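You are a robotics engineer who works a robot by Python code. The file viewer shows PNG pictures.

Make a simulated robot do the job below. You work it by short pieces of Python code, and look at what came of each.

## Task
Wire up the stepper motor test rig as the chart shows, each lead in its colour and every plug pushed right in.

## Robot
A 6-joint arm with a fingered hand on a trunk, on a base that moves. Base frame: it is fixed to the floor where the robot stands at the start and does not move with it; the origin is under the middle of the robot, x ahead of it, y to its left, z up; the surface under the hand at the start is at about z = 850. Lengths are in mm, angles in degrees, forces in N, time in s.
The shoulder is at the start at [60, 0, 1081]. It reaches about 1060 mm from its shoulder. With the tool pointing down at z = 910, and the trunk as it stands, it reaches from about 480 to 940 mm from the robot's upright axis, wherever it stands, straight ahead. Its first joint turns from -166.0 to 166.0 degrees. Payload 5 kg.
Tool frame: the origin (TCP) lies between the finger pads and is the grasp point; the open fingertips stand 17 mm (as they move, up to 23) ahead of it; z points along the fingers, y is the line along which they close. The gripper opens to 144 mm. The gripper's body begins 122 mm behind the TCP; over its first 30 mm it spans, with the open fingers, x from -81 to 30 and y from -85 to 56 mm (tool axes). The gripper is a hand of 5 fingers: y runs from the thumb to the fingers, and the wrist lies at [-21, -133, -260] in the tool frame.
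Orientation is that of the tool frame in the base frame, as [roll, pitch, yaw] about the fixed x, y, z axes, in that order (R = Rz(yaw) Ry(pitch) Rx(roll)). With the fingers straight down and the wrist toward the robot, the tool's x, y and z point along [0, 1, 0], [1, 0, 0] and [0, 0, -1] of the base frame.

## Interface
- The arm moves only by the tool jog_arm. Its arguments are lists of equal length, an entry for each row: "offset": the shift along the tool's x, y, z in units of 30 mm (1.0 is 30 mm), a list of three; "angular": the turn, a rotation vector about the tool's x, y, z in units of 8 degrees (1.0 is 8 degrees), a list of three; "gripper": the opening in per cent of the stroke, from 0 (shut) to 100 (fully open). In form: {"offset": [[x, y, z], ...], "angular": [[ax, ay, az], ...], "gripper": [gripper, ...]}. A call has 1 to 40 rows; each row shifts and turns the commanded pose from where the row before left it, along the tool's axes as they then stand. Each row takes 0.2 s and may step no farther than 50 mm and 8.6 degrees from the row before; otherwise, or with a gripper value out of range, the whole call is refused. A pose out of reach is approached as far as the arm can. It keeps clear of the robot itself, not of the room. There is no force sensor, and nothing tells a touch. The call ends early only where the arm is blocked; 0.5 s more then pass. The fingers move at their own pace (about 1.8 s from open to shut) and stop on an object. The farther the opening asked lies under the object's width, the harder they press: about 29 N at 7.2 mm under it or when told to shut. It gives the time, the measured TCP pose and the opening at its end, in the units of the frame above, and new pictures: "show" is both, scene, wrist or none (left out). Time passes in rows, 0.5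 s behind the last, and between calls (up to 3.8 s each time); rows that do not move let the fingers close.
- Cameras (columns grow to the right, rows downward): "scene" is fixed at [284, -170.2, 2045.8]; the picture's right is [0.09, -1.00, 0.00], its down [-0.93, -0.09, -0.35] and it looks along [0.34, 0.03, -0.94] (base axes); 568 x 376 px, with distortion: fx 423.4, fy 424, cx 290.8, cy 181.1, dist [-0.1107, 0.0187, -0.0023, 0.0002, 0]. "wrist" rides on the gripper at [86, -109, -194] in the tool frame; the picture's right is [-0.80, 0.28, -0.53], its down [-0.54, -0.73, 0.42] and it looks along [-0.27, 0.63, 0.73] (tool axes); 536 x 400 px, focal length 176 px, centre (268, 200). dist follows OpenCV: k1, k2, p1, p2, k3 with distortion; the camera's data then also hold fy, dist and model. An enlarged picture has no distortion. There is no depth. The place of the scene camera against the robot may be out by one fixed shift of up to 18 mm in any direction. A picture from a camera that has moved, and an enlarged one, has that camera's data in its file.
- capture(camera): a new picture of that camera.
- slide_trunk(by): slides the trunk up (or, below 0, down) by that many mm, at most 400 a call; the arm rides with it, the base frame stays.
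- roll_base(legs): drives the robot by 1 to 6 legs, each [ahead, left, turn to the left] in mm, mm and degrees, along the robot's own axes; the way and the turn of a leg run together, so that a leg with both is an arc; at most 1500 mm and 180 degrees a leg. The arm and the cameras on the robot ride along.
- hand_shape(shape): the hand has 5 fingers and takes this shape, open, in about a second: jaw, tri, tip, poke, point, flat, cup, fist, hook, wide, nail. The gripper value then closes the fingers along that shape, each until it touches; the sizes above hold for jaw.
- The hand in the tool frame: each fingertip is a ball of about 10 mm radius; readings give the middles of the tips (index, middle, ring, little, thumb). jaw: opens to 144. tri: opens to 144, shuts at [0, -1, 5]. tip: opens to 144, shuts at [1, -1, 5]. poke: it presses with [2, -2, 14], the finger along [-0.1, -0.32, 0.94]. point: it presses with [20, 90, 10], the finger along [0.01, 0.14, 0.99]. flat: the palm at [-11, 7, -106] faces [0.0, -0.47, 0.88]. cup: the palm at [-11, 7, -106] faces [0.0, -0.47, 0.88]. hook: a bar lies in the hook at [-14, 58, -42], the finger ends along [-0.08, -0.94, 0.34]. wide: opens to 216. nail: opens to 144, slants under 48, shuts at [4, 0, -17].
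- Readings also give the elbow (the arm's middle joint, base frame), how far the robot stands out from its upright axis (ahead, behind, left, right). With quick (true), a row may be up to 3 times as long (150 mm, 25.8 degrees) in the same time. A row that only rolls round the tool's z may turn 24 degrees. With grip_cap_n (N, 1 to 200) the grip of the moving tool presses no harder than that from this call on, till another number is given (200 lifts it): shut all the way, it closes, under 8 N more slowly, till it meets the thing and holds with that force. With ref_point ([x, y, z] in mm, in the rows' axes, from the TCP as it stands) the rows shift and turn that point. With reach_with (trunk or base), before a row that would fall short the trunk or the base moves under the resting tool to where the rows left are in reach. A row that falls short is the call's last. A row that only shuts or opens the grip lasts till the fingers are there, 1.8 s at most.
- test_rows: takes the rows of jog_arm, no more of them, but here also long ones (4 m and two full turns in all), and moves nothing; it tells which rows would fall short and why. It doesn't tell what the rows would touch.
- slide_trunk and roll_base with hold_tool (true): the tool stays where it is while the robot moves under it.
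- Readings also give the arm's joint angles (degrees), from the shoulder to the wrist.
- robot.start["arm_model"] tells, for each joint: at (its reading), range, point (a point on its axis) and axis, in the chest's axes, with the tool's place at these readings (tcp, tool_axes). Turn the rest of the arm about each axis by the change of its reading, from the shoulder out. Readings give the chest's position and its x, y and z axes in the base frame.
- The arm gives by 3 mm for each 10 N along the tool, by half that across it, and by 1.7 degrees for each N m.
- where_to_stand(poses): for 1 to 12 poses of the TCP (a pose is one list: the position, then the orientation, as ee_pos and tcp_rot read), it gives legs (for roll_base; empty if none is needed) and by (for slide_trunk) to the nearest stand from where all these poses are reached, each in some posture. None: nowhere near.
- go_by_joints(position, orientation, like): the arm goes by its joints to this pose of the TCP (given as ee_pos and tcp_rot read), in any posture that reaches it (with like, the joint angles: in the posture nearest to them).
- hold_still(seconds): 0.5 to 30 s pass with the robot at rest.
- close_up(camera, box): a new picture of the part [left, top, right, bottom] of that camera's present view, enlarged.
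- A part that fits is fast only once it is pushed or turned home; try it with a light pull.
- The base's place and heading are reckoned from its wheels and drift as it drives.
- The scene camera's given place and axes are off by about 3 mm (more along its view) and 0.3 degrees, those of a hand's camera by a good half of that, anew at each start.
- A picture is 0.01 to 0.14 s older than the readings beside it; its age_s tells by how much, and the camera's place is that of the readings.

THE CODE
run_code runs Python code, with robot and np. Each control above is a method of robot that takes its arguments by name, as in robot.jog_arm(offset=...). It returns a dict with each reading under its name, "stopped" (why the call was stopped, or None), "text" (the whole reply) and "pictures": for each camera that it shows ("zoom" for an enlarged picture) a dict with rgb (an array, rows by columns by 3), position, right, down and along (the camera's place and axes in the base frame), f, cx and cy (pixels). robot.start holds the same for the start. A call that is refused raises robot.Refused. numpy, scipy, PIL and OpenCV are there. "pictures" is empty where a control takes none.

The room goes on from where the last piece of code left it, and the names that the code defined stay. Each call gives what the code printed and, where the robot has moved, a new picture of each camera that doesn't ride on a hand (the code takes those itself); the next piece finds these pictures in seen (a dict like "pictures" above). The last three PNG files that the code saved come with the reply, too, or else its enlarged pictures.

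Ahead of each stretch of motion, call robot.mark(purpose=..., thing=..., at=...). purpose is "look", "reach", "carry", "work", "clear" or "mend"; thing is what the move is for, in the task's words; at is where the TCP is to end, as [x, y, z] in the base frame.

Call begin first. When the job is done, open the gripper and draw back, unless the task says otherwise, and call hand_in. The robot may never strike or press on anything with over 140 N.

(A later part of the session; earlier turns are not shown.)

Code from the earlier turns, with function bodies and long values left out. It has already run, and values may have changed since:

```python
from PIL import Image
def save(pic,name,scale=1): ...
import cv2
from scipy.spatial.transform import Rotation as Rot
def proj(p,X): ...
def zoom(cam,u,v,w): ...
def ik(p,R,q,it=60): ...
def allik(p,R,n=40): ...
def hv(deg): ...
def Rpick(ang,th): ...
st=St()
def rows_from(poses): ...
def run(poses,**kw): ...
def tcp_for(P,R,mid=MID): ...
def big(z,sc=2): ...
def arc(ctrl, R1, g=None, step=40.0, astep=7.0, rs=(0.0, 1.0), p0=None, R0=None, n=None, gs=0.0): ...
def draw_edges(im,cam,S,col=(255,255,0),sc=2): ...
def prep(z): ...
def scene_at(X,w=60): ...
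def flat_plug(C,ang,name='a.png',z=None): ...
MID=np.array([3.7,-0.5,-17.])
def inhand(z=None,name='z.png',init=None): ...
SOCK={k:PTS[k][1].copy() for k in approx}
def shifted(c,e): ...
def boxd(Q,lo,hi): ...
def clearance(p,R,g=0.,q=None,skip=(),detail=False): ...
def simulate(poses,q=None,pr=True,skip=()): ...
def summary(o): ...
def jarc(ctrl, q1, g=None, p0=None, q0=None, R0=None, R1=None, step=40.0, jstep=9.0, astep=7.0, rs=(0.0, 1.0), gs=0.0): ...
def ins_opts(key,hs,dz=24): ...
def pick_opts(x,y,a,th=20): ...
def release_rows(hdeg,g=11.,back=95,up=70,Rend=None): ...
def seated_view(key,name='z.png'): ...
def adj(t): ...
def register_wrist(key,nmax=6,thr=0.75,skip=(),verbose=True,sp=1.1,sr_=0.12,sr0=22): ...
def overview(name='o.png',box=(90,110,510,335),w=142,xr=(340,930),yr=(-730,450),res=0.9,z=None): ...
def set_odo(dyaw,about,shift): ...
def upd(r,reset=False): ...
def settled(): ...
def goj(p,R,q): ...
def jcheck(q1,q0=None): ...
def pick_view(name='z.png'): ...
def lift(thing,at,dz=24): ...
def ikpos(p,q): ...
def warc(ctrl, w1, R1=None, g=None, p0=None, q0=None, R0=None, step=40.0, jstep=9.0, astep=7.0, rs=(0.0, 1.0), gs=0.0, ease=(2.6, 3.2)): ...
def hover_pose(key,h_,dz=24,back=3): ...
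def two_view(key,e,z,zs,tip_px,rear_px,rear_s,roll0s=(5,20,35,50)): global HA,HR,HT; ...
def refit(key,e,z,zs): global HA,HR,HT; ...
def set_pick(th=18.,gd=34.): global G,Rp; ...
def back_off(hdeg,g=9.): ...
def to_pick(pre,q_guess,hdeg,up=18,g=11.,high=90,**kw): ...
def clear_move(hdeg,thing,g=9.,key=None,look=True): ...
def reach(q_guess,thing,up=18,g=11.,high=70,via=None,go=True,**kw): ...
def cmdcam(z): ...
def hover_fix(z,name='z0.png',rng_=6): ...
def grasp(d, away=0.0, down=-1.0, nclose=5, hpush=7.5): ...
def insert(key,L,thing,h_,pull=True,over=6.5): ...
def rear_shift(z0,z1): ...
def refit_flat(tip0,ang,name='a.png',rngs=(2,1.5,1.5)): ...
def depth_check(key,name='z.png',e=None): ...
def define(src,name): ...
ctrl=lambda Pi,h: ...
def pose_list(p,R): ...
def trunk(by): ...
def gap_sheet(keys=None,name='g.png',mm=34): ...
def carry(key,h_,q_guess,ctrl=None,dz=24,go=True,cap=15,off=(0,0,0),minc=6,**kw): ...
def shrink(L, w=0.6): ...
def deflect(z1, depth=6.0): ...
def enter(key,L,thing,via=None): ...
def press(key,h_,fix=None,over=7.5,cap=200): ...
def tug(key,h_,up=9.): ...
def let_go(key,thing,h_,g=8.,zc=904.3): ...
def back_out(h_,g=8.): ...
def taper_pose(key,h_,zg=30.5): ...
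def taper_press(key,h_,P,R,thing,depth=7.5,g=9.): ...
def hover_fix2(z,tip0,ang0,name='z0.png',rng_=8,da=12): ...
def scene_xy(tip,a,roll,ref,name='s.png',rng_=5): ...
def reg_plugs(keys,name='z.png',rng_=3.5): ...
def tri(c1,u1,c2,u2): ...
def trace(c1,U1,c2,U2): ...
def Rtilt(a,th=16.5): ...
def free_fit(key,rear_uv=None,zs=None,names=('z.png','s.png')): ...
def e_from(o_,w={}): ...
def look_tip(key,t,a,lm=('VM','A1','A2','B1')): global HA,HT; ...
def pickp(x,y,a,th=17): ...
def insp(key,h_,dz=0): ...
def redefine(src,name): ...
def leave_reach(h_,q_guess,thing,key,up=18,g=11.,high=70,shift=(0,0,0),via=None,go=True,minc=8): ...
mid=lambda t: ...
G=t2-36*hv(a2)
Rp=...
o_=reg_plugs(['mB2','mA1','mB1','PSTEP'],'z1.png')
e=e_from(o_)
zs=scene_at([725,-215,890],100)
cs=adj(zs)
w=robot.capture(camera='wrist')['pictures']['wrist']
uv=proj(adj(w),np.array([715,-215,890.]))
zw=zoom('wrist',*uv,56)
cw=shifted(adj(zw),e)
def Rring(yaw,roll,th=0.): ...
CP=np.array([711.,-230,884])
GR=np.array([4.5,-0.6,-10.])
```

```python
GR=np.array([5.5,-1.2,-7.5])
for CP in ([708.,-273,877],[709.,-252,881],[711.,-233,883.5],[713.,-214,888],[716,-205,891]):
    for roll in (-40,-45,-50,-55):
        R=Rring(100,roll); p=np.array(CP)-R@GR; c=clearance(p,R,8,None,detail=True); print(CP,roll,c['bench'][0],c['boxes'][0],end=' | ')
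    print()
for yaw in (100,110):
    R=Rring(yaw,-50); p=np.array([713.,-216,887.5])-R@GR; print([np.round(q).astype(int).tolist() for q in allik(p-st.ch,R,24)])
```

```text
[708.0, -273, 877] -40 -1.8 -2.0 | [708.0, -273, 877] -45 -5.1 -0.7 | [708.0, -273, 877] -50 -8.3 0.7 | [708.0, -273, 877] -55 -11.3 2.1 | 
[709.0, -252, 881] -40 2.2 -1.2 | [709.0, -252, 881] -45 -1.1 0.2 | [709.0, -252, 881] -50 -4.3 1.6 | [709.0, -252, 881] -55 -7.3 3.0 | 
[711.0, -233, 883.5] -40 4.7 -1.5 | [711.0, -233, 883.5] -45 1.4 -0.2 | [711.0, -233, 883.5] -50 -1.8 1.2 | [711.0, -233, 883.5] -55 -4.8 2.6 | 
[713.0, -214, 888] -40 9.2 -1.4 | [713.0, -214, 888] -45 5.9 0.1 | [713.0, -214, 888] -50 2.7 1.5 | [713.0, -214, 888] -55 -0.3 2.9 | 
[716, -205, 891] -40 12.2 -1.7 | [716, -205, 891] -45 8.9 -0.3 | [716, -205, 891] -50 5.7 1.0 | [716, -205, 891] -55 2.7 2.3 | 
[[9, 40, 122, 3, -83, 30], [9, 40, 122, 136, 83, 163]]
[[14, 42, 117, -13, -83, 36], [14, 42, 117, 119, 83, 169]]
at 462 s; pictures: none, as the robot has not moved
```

```python
CP=np.array([713.8,-211.5,888.8]); Rc=Rring(95,-52); Pc=CP-Rc@GR; Pch=Pc-Rc[:,2]*22+[-6,0,0]
q1,ok=ik(Pch-st.ch,Rc,[9,40,122,3,-83,30]); print(ok,q1)
h=hv(10); p0=st.cp.copy(); ps0=[(p0-h*a+[0,0,b],st.cR,8.) for a,b in ((6,0.5),(19,3),(37,11))]
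ps=ps0+warc([p0-h*150+[0,0,60],Pch+[-90,-20,70],Pch],q1,R1=Rc,g=8.,p0=ps0[-1][0],rs=(0.05,0.85),ease=(1.3,3.2))
o=simulate(ps,pr=False,skip=('mB2',)); print(summary(o)); print([np.round(p[0]).tolist() for p in ps])
if ok and all(x[1] for x in o) and min(x[4][0] for x in o)>8 and min(x[3] for x in o)>12:
    robot.mark(purpose='mend',thing='blue cord',at=Pc.tolist()); run(ps)
    z=zoom('wrist',262,232,130); c=cmdcam(z); im=big(z)
    BL=np.array([(704,-319,865),(702,-294,875),(708,-273,877),(709,-252,881),(711,-233,883),(713,-214,888),(718,-198,893),(723,-182,899),(729,-166,901)],float)
    draw_edges(im,c,[(BL[i],BL[i+1],'s') for i in range(len(BL)-1)]); Image.fromarray(im).save('w.png'); save(scene_at([700,-230,890],110),'s.png',2)
```

```text
True [  5.82  37.1  127.59  14.51 -87.99  28.75]
{'ok': True, 'n': 22, 'maxstep': np.float64(8.1), 'travel': 117, 'sv': 60, 'clr': [(13, 'mA1'), (29, 'boxes'), (49, 'bench'), (47, 'bench'), (47, 'bench'), (52, 'bench'), (63, 'bench'), (76, 'bench'), (68, 'bench'), (50, 'bench'), (23, 'bench')], 'q': array([  6.,  37., 128.,  15., -88.,  29.])}
[[741.0, -526.0, 930.0], [728.0, -529.0, 933.0], [710.0, -532.0, 941.0], [689.0, -531.0, 950.0], [672.0, -523.0, 957.0], [660.0, -512.0, 961.0], [651.0, -499.0, 964.0], [644.0, -484.0, 966.0], [639.0, -470.0, 967.0], [635.0, -455.0, 967.0], [632.0, -439.0, 967.0], [630.0, -423.0, 967.0], [629.0, -405.0, 966.0], [628.0, -387.0, 964.0], [629.0, -366.0, 962.0], [631.0, -343.0, 958.0], [635.0, -317.0, 953.0], [643.0, -287.0, 944.0], [656.0, -256.0, 933.0], [674.0, -231.0, 918.0], [689.0, -221.0, 905.0], [698.0, -218.0, 899.0]]
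t 467.7 stop None pos [ 698.29 -219.86  901.1 ] err [ 0.66 -1.95  2.43] rot err [-0.08 -0.21 -0.02] w 12.4 tips [4.1, 17.0, -16.4] [3.1, -16.8, -18.1] q [  6.7  36.9 127.5  14.2 -88.   28.8] chest 1081.2
at 468 s; pictures: scene, w.png, s.png
```

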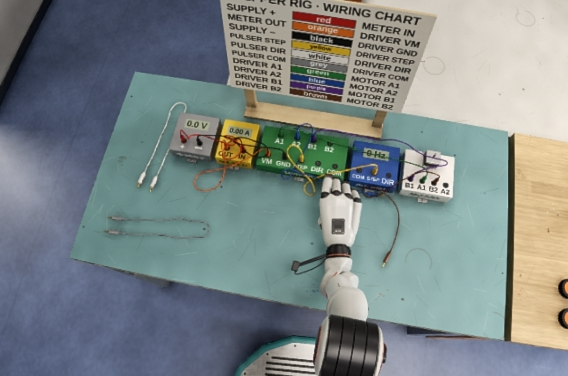

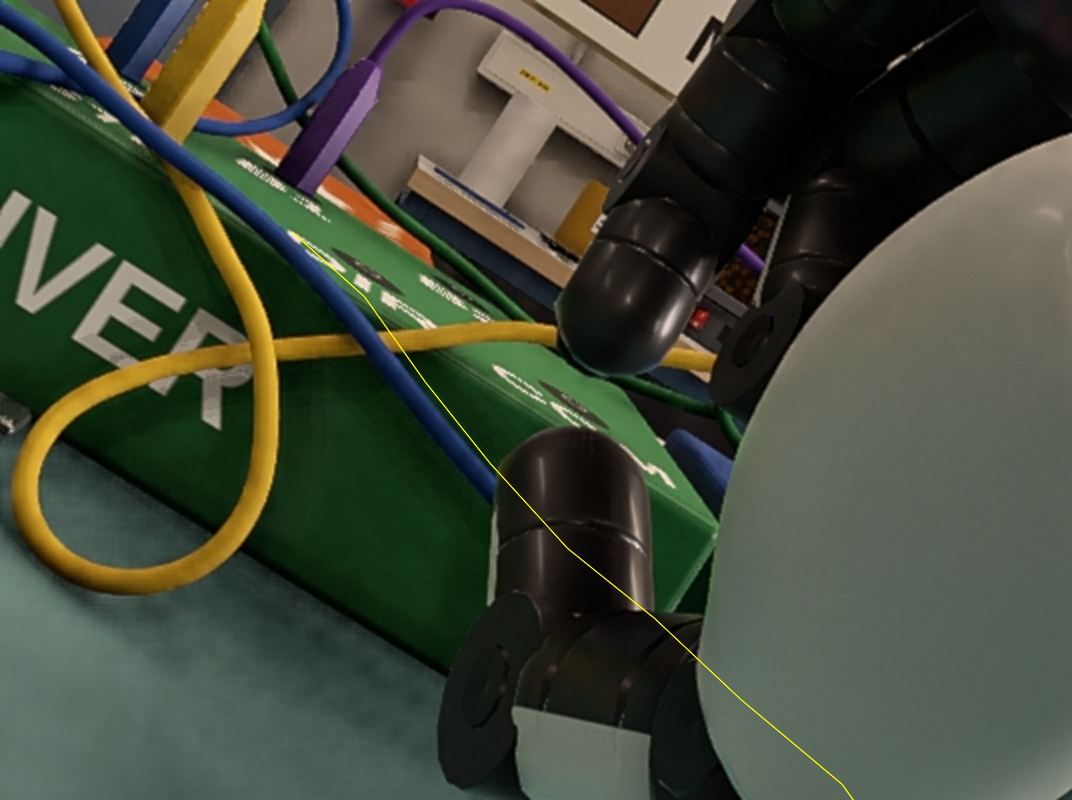

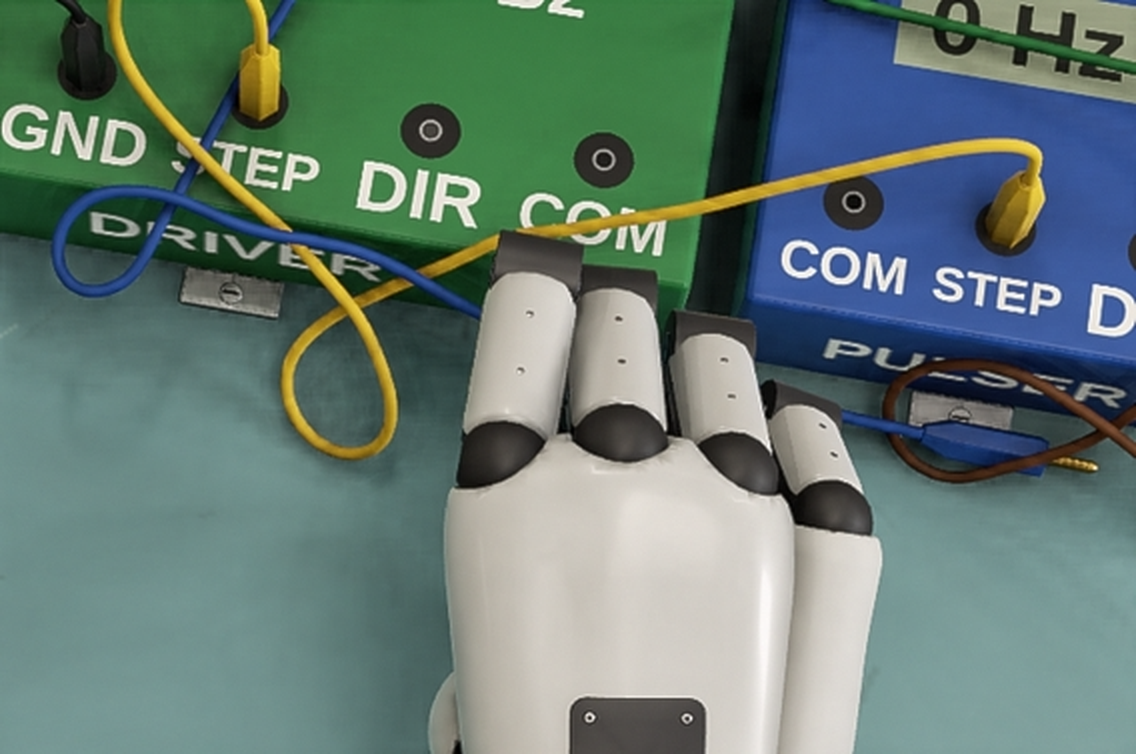

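```python
Pc2=Pc+[-0.6,1,-2.3]
run(arc([Pc2-Rc[:,2]*12,Pc2],Rc,n=6))
z=zoom('wrist',262,232,80); c=cmdcam(z); im=big(z); im=np.clip(255*(im/255.)**0.7,0,255).astype(np.uint8)
BL2=BL+[-0.6,1,-2.3]; draw_edges(im,c,[(BL2[i],BL2[i+1],'s') for i in range(len(BL)-1)]); Image.fromarray(im).save('w.png')
```

```text
t 469.1 stop None pos [ 719.98 -216.29  886.8 ] err [-0.32 -0.89  3.97] rot err [-0.08 -0.21 -0.02] w 12.4 tips [4.1, 17.0, -16.4] [3.1, -16.8, -18.1] q [  5.9  40.7 123.1  14.6 -87.2  28.4] chest 1081.2
at 469 s; pictures: scene, w.png
```

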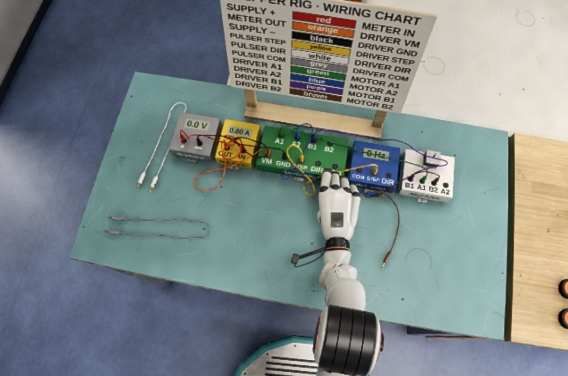

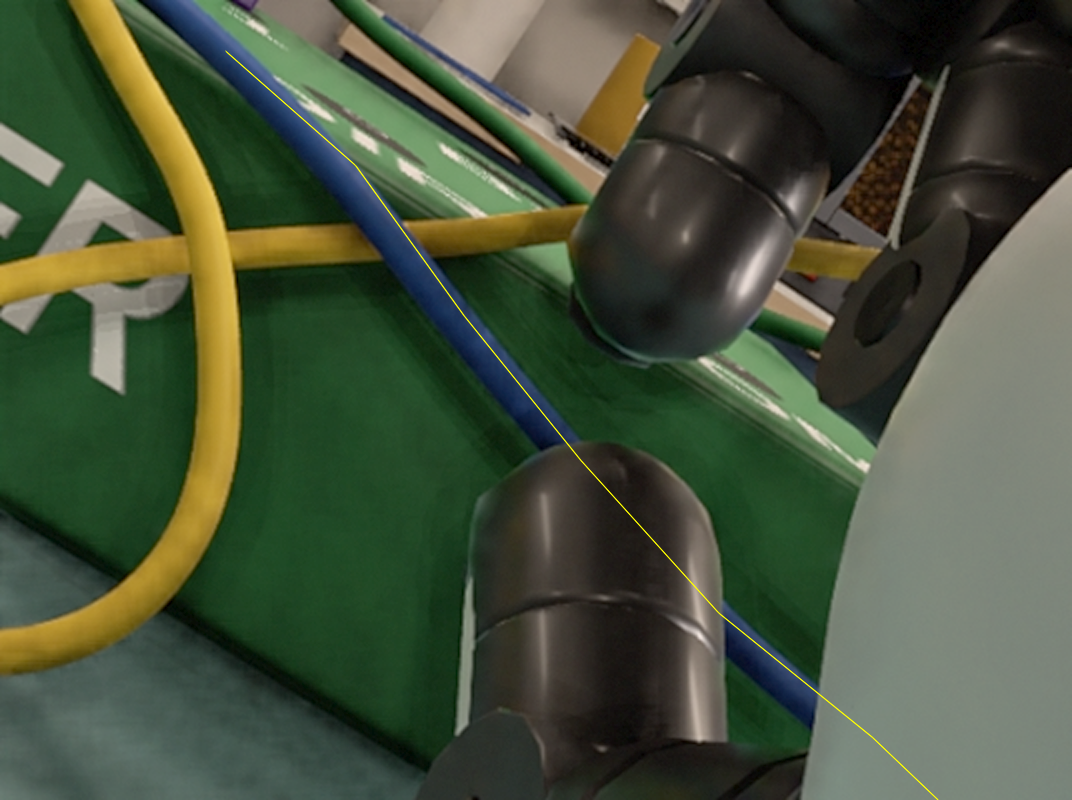

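```python
p=st.cp+[0.3,0,-1.6]
run([(p,Rc,8.)]+[(p,Rc,0.)]*4,grip_cap_n=6); save(zoom('wrist',262,232,80),'z1.png',2)
run([(p+np.array(v,float),Rc,0.) for v in ((-2,0,1),(-8,1,4),(-17,4,8),(-25,8,11))])
save(zoom('wrist',262,232,130),'w.png',2); save(scene_at([700,-260,890],110),'s.png',2)
```

```text
t 471.0 stop None pos [ 721.58 -216.68  883.1 ] err [ 0.98 -1.28  1.87] rot err [-0.08 -0.21 -0.02] w 0.0 tips [5.0, 7.7, -14.4] [3.0, -8.7, -16.2] q [  5.9  41.2 122.8  14.7 -87.4  28.5] chest 1081.2
t 472.3 stop None pos [ 695.05 -207.87  892.1 ] err [-0.55 -0.47 -0.13] rot err [-0.08 -0.21 -0.02] w 0.0 tips [5.0, 7.7, -14.4] [3.0, -8.7, -16.2] q [  5.1  38.1 127.8  16.6 -89.7  28.8] chest 1081.2
at 472 s; pictures: scene, z1.png, w.png, s.png
```

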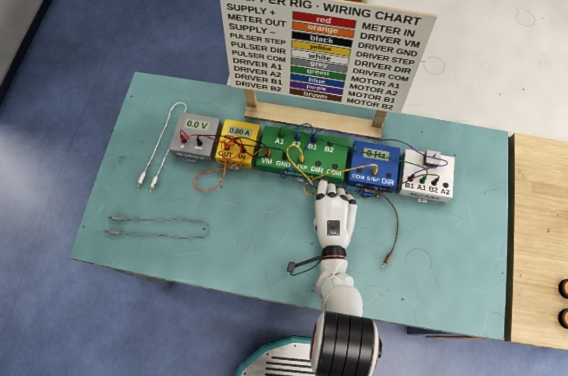

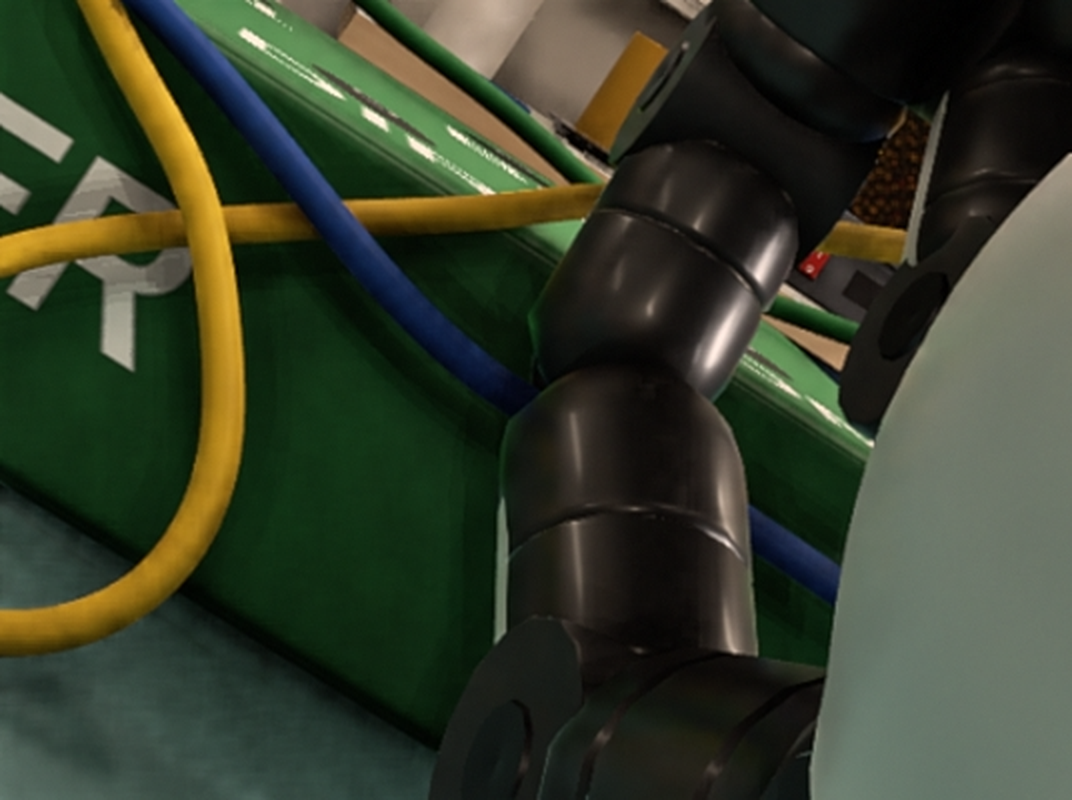

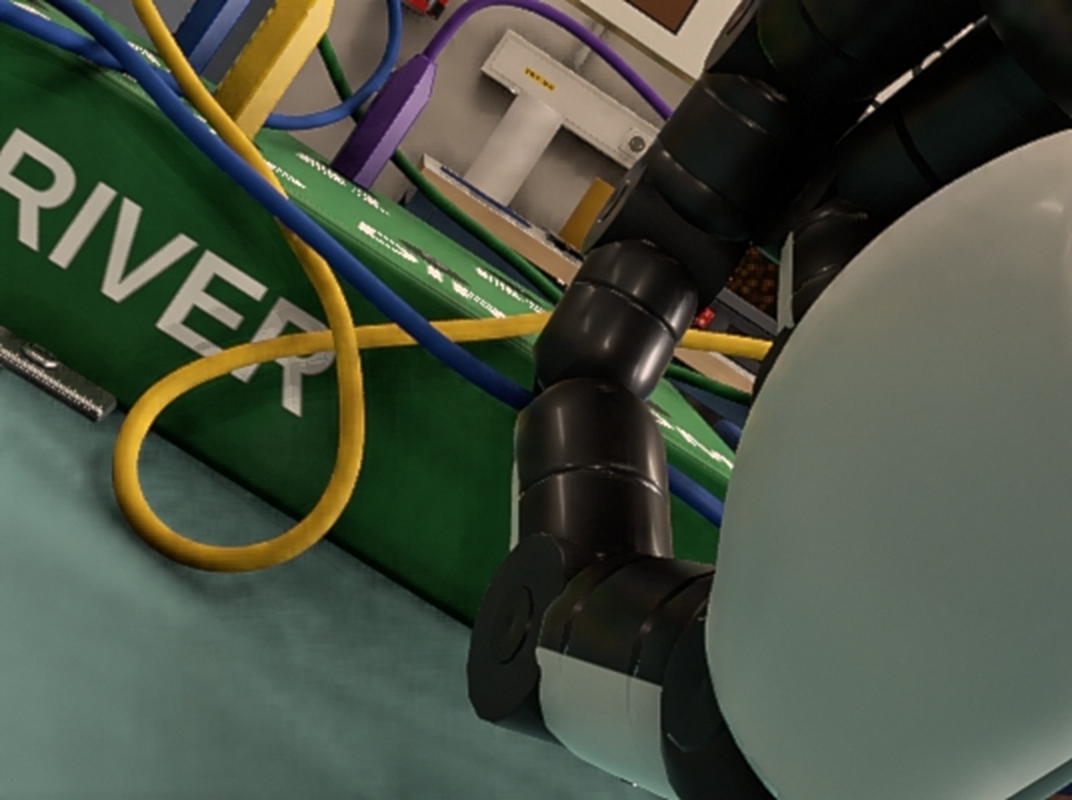

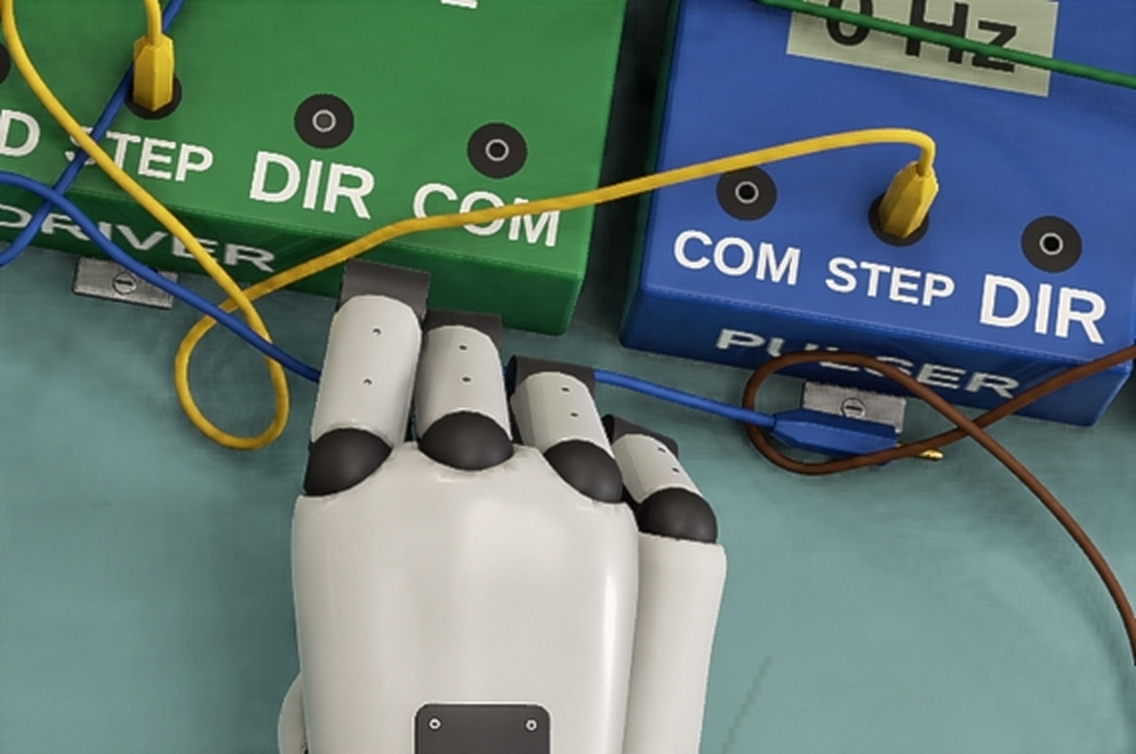

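```python
R1=Rring(105,-10); F1=np.array([572.,-25,878]); P1=F1-R1@GR
q1,ok=ik(P1-st.ch,R1,[8,25,120,-80,-35,90]); print(ok,q1,[np.round(q).astype(int).tolist() for q in allik(P1-st.ch,R1,20)])
ps=warc([st.cp+[-70,25,12],np.array([545,-150,890.]),P1],q1,R1=R1,g=0.,step=22.,rs=(0.05,0.9))
o=simulate(ps,pr=False); print(summary(o)); 
Pl=np.array([704.,-345]); 
for p,R,g in ps:
    F=(p+R@GR)[:2]; v=Pl-F; Pl=F+v/np.linalg.norm(v)*min(np.linalg.norm(v),135)
print('plug ends near',Pl,np.degrees(np.arctan2(v[1],v[0])),[np.round(x[0]).astype(int).tolist() for x in o][::3])
```

```text
True [-18.18  15.52 128.28  15.44 -12.69  -6.67] [[-18, 16, 128, 15, -13, -7]]
{'ok': True, 'n': 15, 'maxstep': np.float64(8.0), 'travel': 80, 'sv': 18, 'clr': [(14, 'bench'), (21, 'bench'), (26, 'bench'), (29, 'bench'), (29, 'bench'), (28, 'bench'), (24, 'bench'), (21, 'bench')], 'q': array([-18.,  16., 128.,  15., -13.,  -7.])}
plug ends near [ 610.89 -154.28] -73.25555118718528 [[4, 37, 129, 16, -89, 29], [0, 26, 138, 16, -75, 22], [-6, 15, 142, 16, -51, 11], [-12, 11, 138, 16, -28, 0], [-17, 14, 130, 15, -13, -7]]
at 472 s; pictures: none, as the robot has not moved
```

```python
R1=Rring(130,-15); F1=np.array([568.,15,880]); P1=F1-R1@GR
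qs=allik(P1-st.ch,R1,20); print([np.round(q).astype(int).tolist() for q in qs]); q1=[q for q in qs if q[4]<0][0]
ps=warc([st.cp+[-70,20,12],np.array([545,-160,892.]),P1],q1,R1=R1,g=0.,step=22.,rs=(0.0,0.8))
o=simulate(ps,pr=False); print(summary(o)); 
Pl=np.array([704.,-345]); 
for p,R,g in ps:
    F=(p+R@GR)[:2]; v=Pl-F; Pl=F+v/np.linalg.norm(v)*min(np.linalg.norm(v),135)
print('plug ends near',Pl,np.degrees(np.arctan2(v[1],v[0])),[np.round(x[0]).astype(int).tolist() for x in o][::3])
tx=robot.test_rows(**rows_from(ps))['text']; print(tx[:200])
if 'every row is in reach' in tx and all(x[1] for x in o) and min(x[4][0] for x in o)>8 and min(x[3] for x in o)>12:
    robot.mark(purpose='mend',thing='blue cord',at=P1.tolist()); run(ps); ts=overview('o.png',box=(200,120,470,300),xr=(440,920),yr=(-620,120),res=0.6); save(zoom('wrist',262,250,260),'w.png',2)
```

```text
[[-13, 19, 125, 114, 29, -148], [-13, 19, 125, -52, -29, 46]]
{'ok': True, 'n': 17, 'maxstep': np.float64(7.1), 'travel': 74, 'sv': 36, 'clr': [(14, 'bench'), (21, 'bench'), (26, 'bench'), (29, 'bench'), (30, 'bench'), (29, 'bench'), (27, 'bench'), (22, 'bench'), (20, 'bench')], 'q': array([-13.,  19., 125., -52., -29.,  46.])}
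plug ends near [ 598.14 -116.59] -77.09868890274723 [[5, 37, 129, 15, -88, 29], [7, 28, 136, 2, -76, 33], [7, 19, 139, -19, -58, 38], [1, 15, 135, -39, -40, 43], [-7, 16, 130, -52, -29, 46], [-12, 19, 126, -52, -29, 46]]
every row is in reach
fingertips at the last pose, as now bent (base frame): [[571.0, 21.0, 891.0], [560.0, -10.0, 954.0], [570.0, -31.0, 963.0], [578.0, -47.0, 969.0], [559.0, 8.0, 888.0]]
t 476.1 stop None pos [572.96  12.85 876.7 ] err [-0.95  0.07  3.63] rot err [-0.56  0.05 -0.02] w 0.0 tips [5.0, 7.7, -14.4] [3.0, -8.7, -16.2] q [-12.4  18.5 125.4 -53.2 -27.8  47.2] chest 1081.6
at 476 s; pictures: scene, o.png, w.png
```

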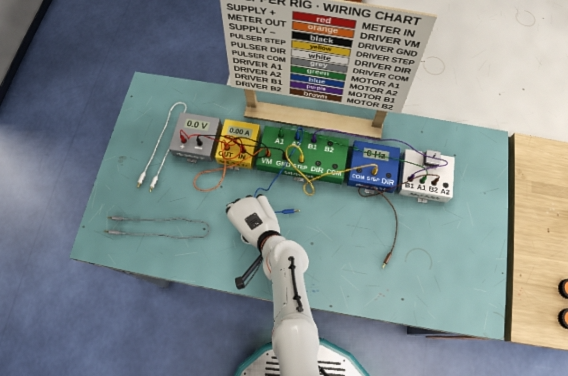

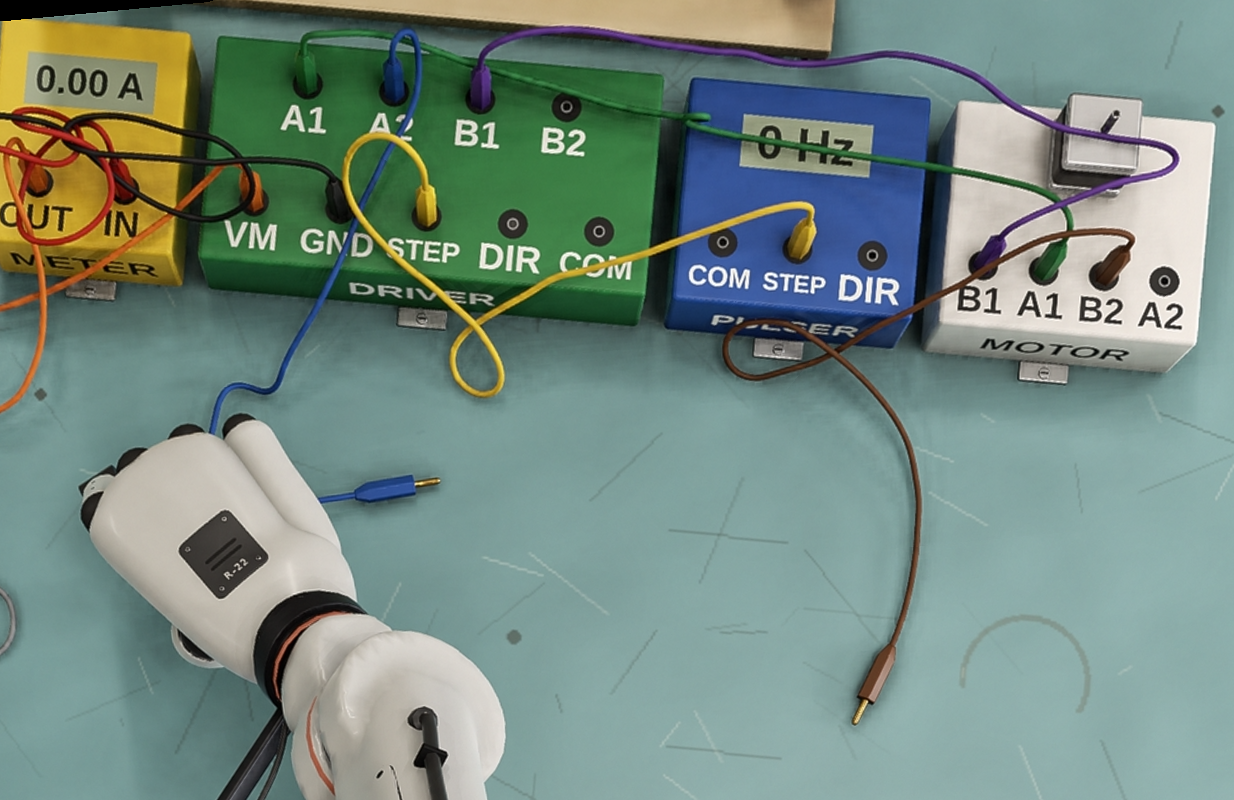

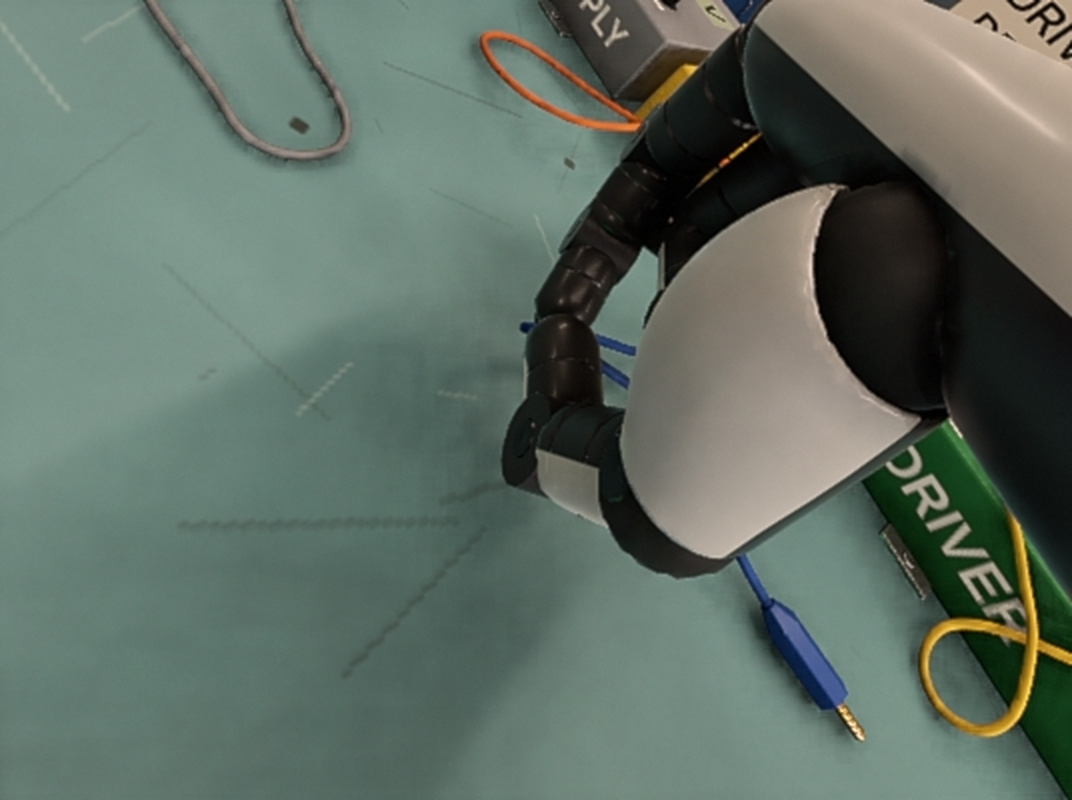

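```python
ftip,fang,froll=flat_plug((510,-403),157); set_pick(th=17,gd=36)
Ph=tcp_for(G+[0,0,18],Rp,MID); qs=allik(Ph-st.ch,Rp,16); print([np.round(q).astype(int).tolist() for q in qs])
p0=st.cp.copy(); robot.mark(purpose='clear',thing='blue cord',at=(p0+[0,0,40]).tolist())
run([(p0+[0,0,-6],st.cR,0.),(p0+[0,0,-8],st.cR,14.),(p0+[0,0,-8],st.cR,14.),(p0+[0,0,-4],st.cR,14.),(p0+[0,0,10],st.cR,14.),(p0+[-3,-5,32],st.cR,14.)]); save(zoom('wrist',262,250,200),'w.png',2)
```

```text
tip [ 486.38 -389.94  856.46] ang 154.5 roll 32.6
[[33, 43, 83, -117, -94, 101], [33, 43, 83, 7, 94, -135]]
t 477.8 stop None pos [570.08   6.54 906.6 ] err [-0.83 -1.24  1.53] rot err [-0.36 -0.04 -0.12] w 20.8 tips [3.2, 22.1, -15.9] [3.3, -21.3, -17.1] q [-11.7  14.  126.1 -62.3 -26.4  55.9] chest 1081.6
at 478 s; pictures: scene, a.png, w.png
```

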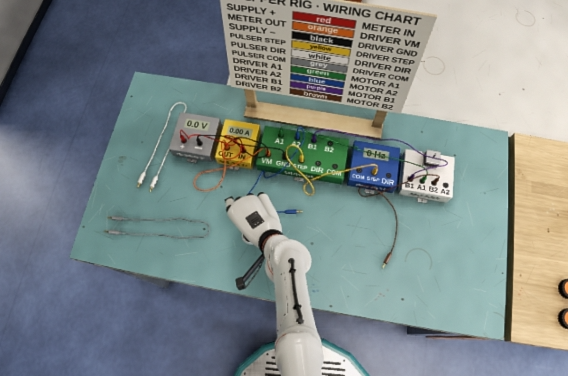

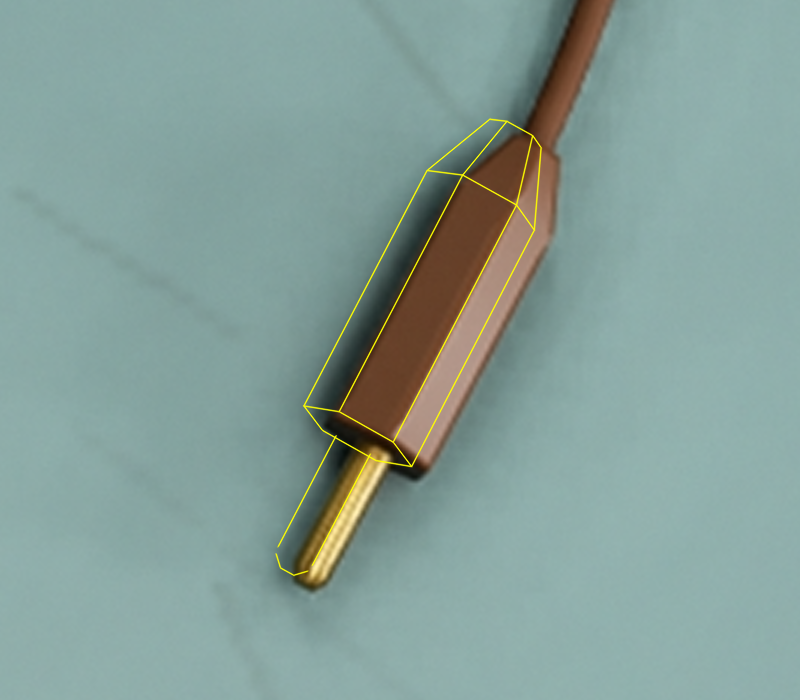

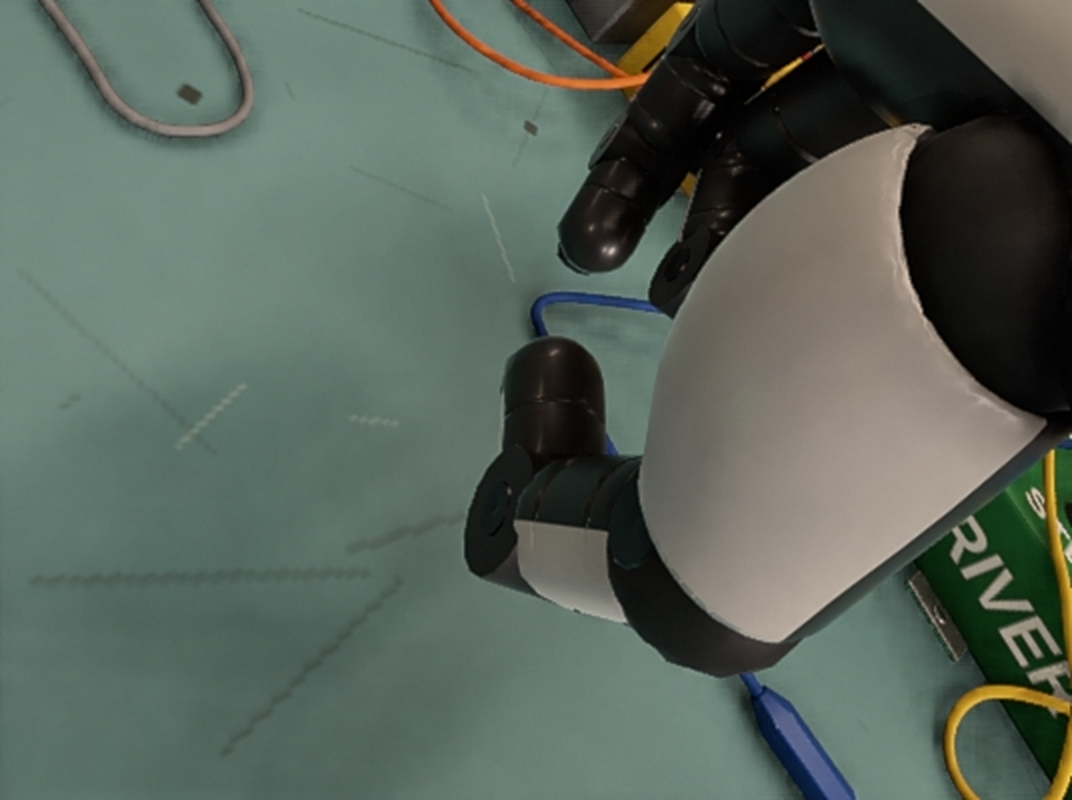

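```python
ftip,fang,froll=refit_flat(ftip[:2]+[-1.2,-1.9],154.5); set_pick(th=17,gd=36)
z=reach([33,43,83,-117,-94,101],'second brown plug',via=st.cp+[-20,-60,30],high=30)
if z is not None: d=hover_fix(z)
```

```text
tip [ 485.54 -391.48  856.46] ang 154.0 roll 40.7
{'ok': True, 'n': 14, 'maxstep': np.float64(7.7), 'travel': 78, 'sv': 35, 'clr': [(55, 'bench'), (64, 'bench'), (67, 'bench'), (68, 'bench'), (67, 'bench'), (57, 'bench'), (29, 'bench')], 'q': array([  34.,   43.,   83., -117.,  -94.,  102.])}
t 481.5 stop None pos [ 516.58 -407.03  867.8 ] err [-0.25 -0.84  4.98] rot err [-0.26 -0.1   0.05] w 15.9 tips [3.4, 18.0, -15.6] [2.8, -18.6, -18.0] q [  34.    42.2   83.3 -116.5  -94.3  101.7] chest 1081.1
plug seen off by [-0.55 -1.85 -0.  ]
at 482 s; pictures: scene, a.png, z.png, z0.png
```

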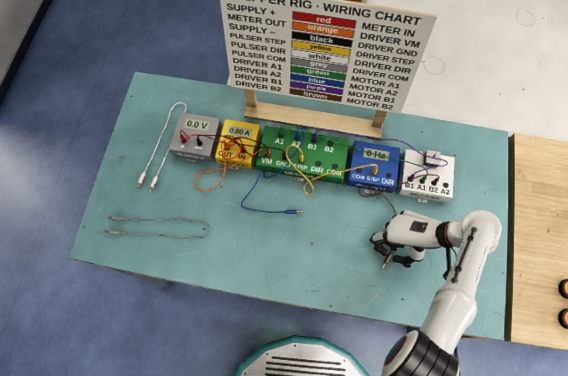

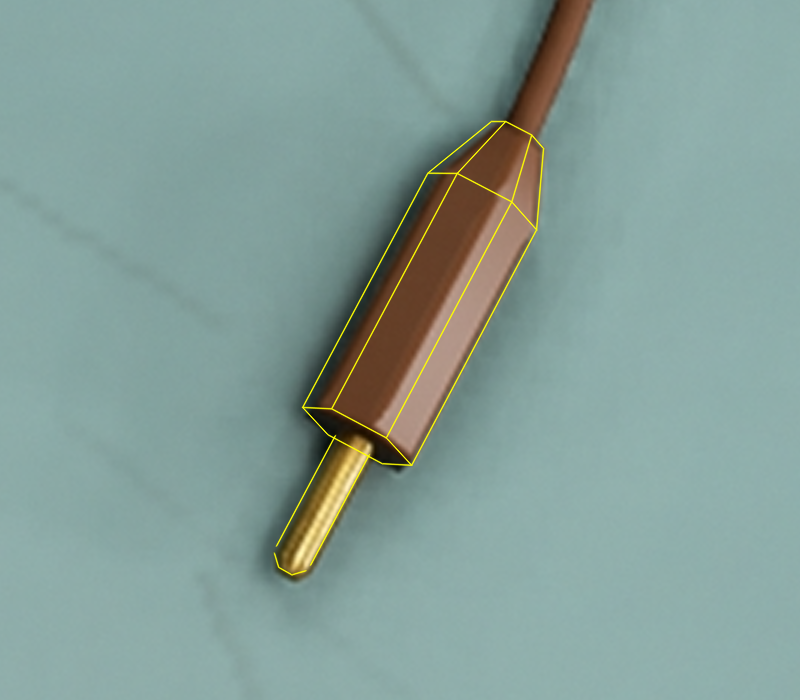

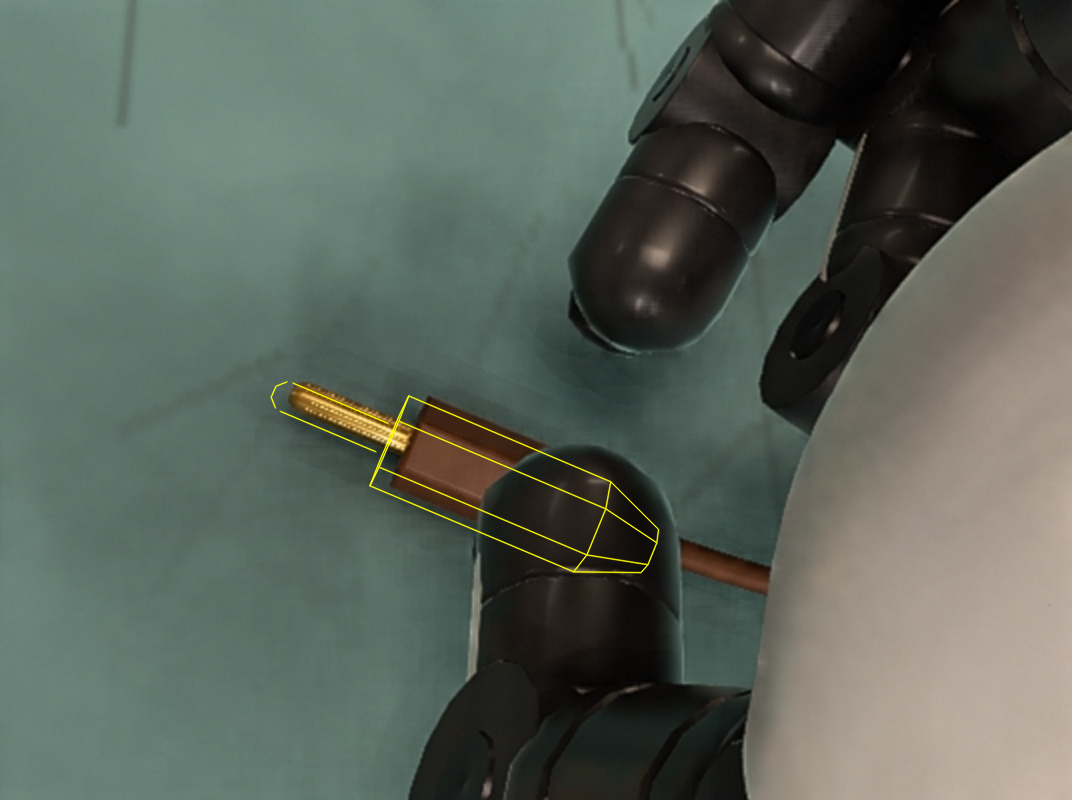

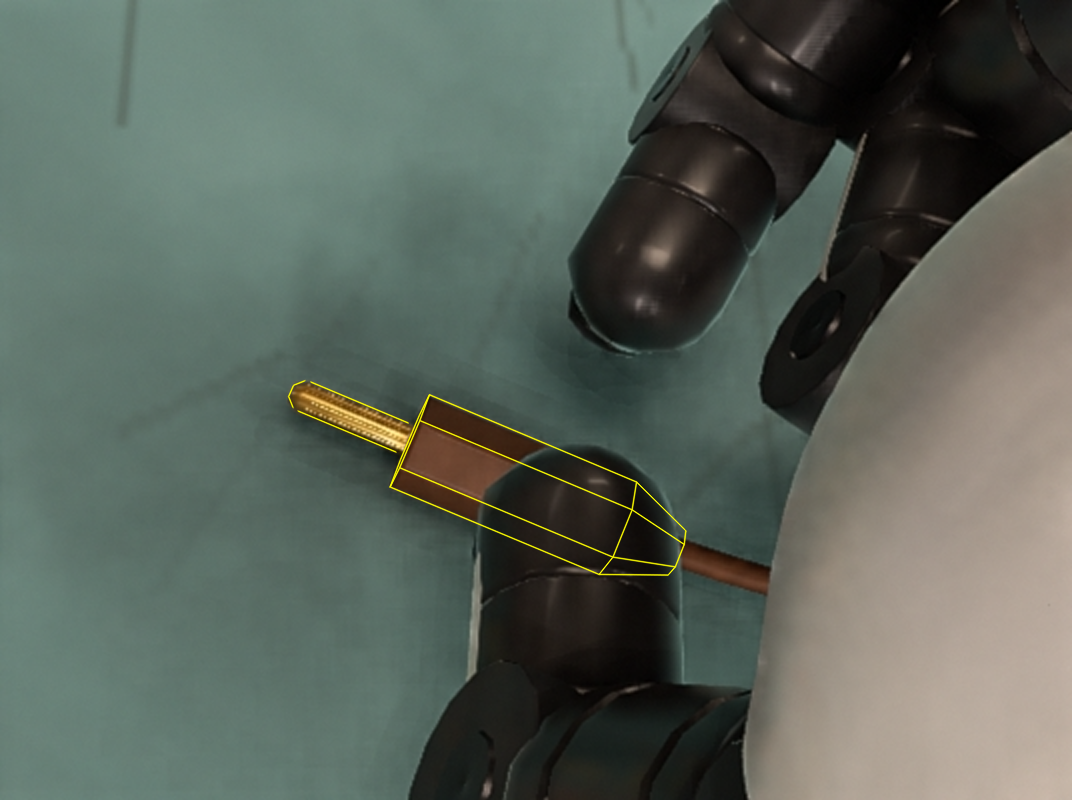

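```python
grasp(d,down=-1.5); lift('second brown plug',SOCK['B2']+[0,0,55]); HT,HA,HR=inhand()
zs=scene_at(SOCK['B2']+[0,-10,0],50); cs=adj(zs); im=big(zs,2)
for r_ in (2,6.5):
    pts=proj(cs,SOCK['B2']+np.c_[np.cos(np.linspace(0,6.3,40))*r_,np.sin(np.linspace(0,6.3,40))*r_,np.zeros(40)])*2; cv2.polylines(im,[pts.astype(np.int32)],True,(255,255,0),1)
Image.fromarray(im).save('s.png')
for h_ in (0,5,10,15):
    Pi,Ri=hover_pose('B2',h_); P_=Pi+hv(h_)*3+[0,0,-41]; q=ik(P_-st.ch,Ri,[15,51,83,-60,-73,-13])[0]; print(h_,np.round(q),clearance(P_,Ri,0,q,detail=True),clearance(P_+[12,0,17],Ri,0,q,detail=True))
```

```text
t 484.4 stop None pos [ 516.98 -408.23  846.4 ] err [ 0.7  -0.19  3.08] rot err [-0.26 -0.1   0.05] w 3.5 tips [4.6, 10.9, -16.0] [2.8, -13.8, -18.3] q [  34.2   44.    83.4 -117.2  -92.3   99.7] chest 1081.1
t 485.5 stop None pos [ 517.59 -411.22  869.9 ] err [ 1.31 -3.19  2.58] rot err [-0.3  -0.19  0.14] w 3.5 tips [4.6, 10.9, -16.0] [2.8, -13.8, -18.3] q [  34.3   42.1   82.8 -116.4  -94.9  102.1] chest 1081.1
in hand: score 2139 tip [36.3  -0.35  0.32] a [0.959, 0.005, 0.283] theta 16.5 roll 26.9 grip at 33.1
0 [ 12.  47.  91. -50. -64. -24.] {'bench': (np.float64(22.3), 24), 'boxes': (np.float64(7.8), 6), 'B1': (np.float64(9.2), 7), 'STEP': (np.float64(17.2), 10)} {'boxes': (np.float64(24.8), 6), 'B1': (np.float64(1.8), 7), 'STEP': (np.float64(19.8), 11)}
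5 [ 14.  49.  87. -56. -68. -18.] {'bench': (np.float64(22.3), 24), 'boxes': (np.float64(7.8), 6), 'B1': (np.float64(12.3), 7), 'STEP': (np.float64(22.5), 9)} {'boxes': (np.float64(24.8), 6), 'B1': (np.float64(4.3), 7), 'STEP': (np.float64(24.4), 10)}
10 [ 15.  51.  83. -61. -73. -13.] {'bench': (np.float64(22.3), 24), 'boxes': (np.float64(7.8), 6), 'B1': (np.float64(15.4), 7)} {'boxes': (np.float64(24.8), 6), 'B1': (np.float64(7.2), 7)}
15 [ 16.  54.  77. -65. -78.  -8.] {'bench': (np.float64(22.3), 24), 'boxes': (np.float64(7.8), 6), 'B1': (np.float64(18.6), 7)} {'boxes': (np.float64(21.5), 24), 'B1': (np.float64(10.2), 7)}
at 485 s; pictures: scene, z1.png, z.png, s.png
```

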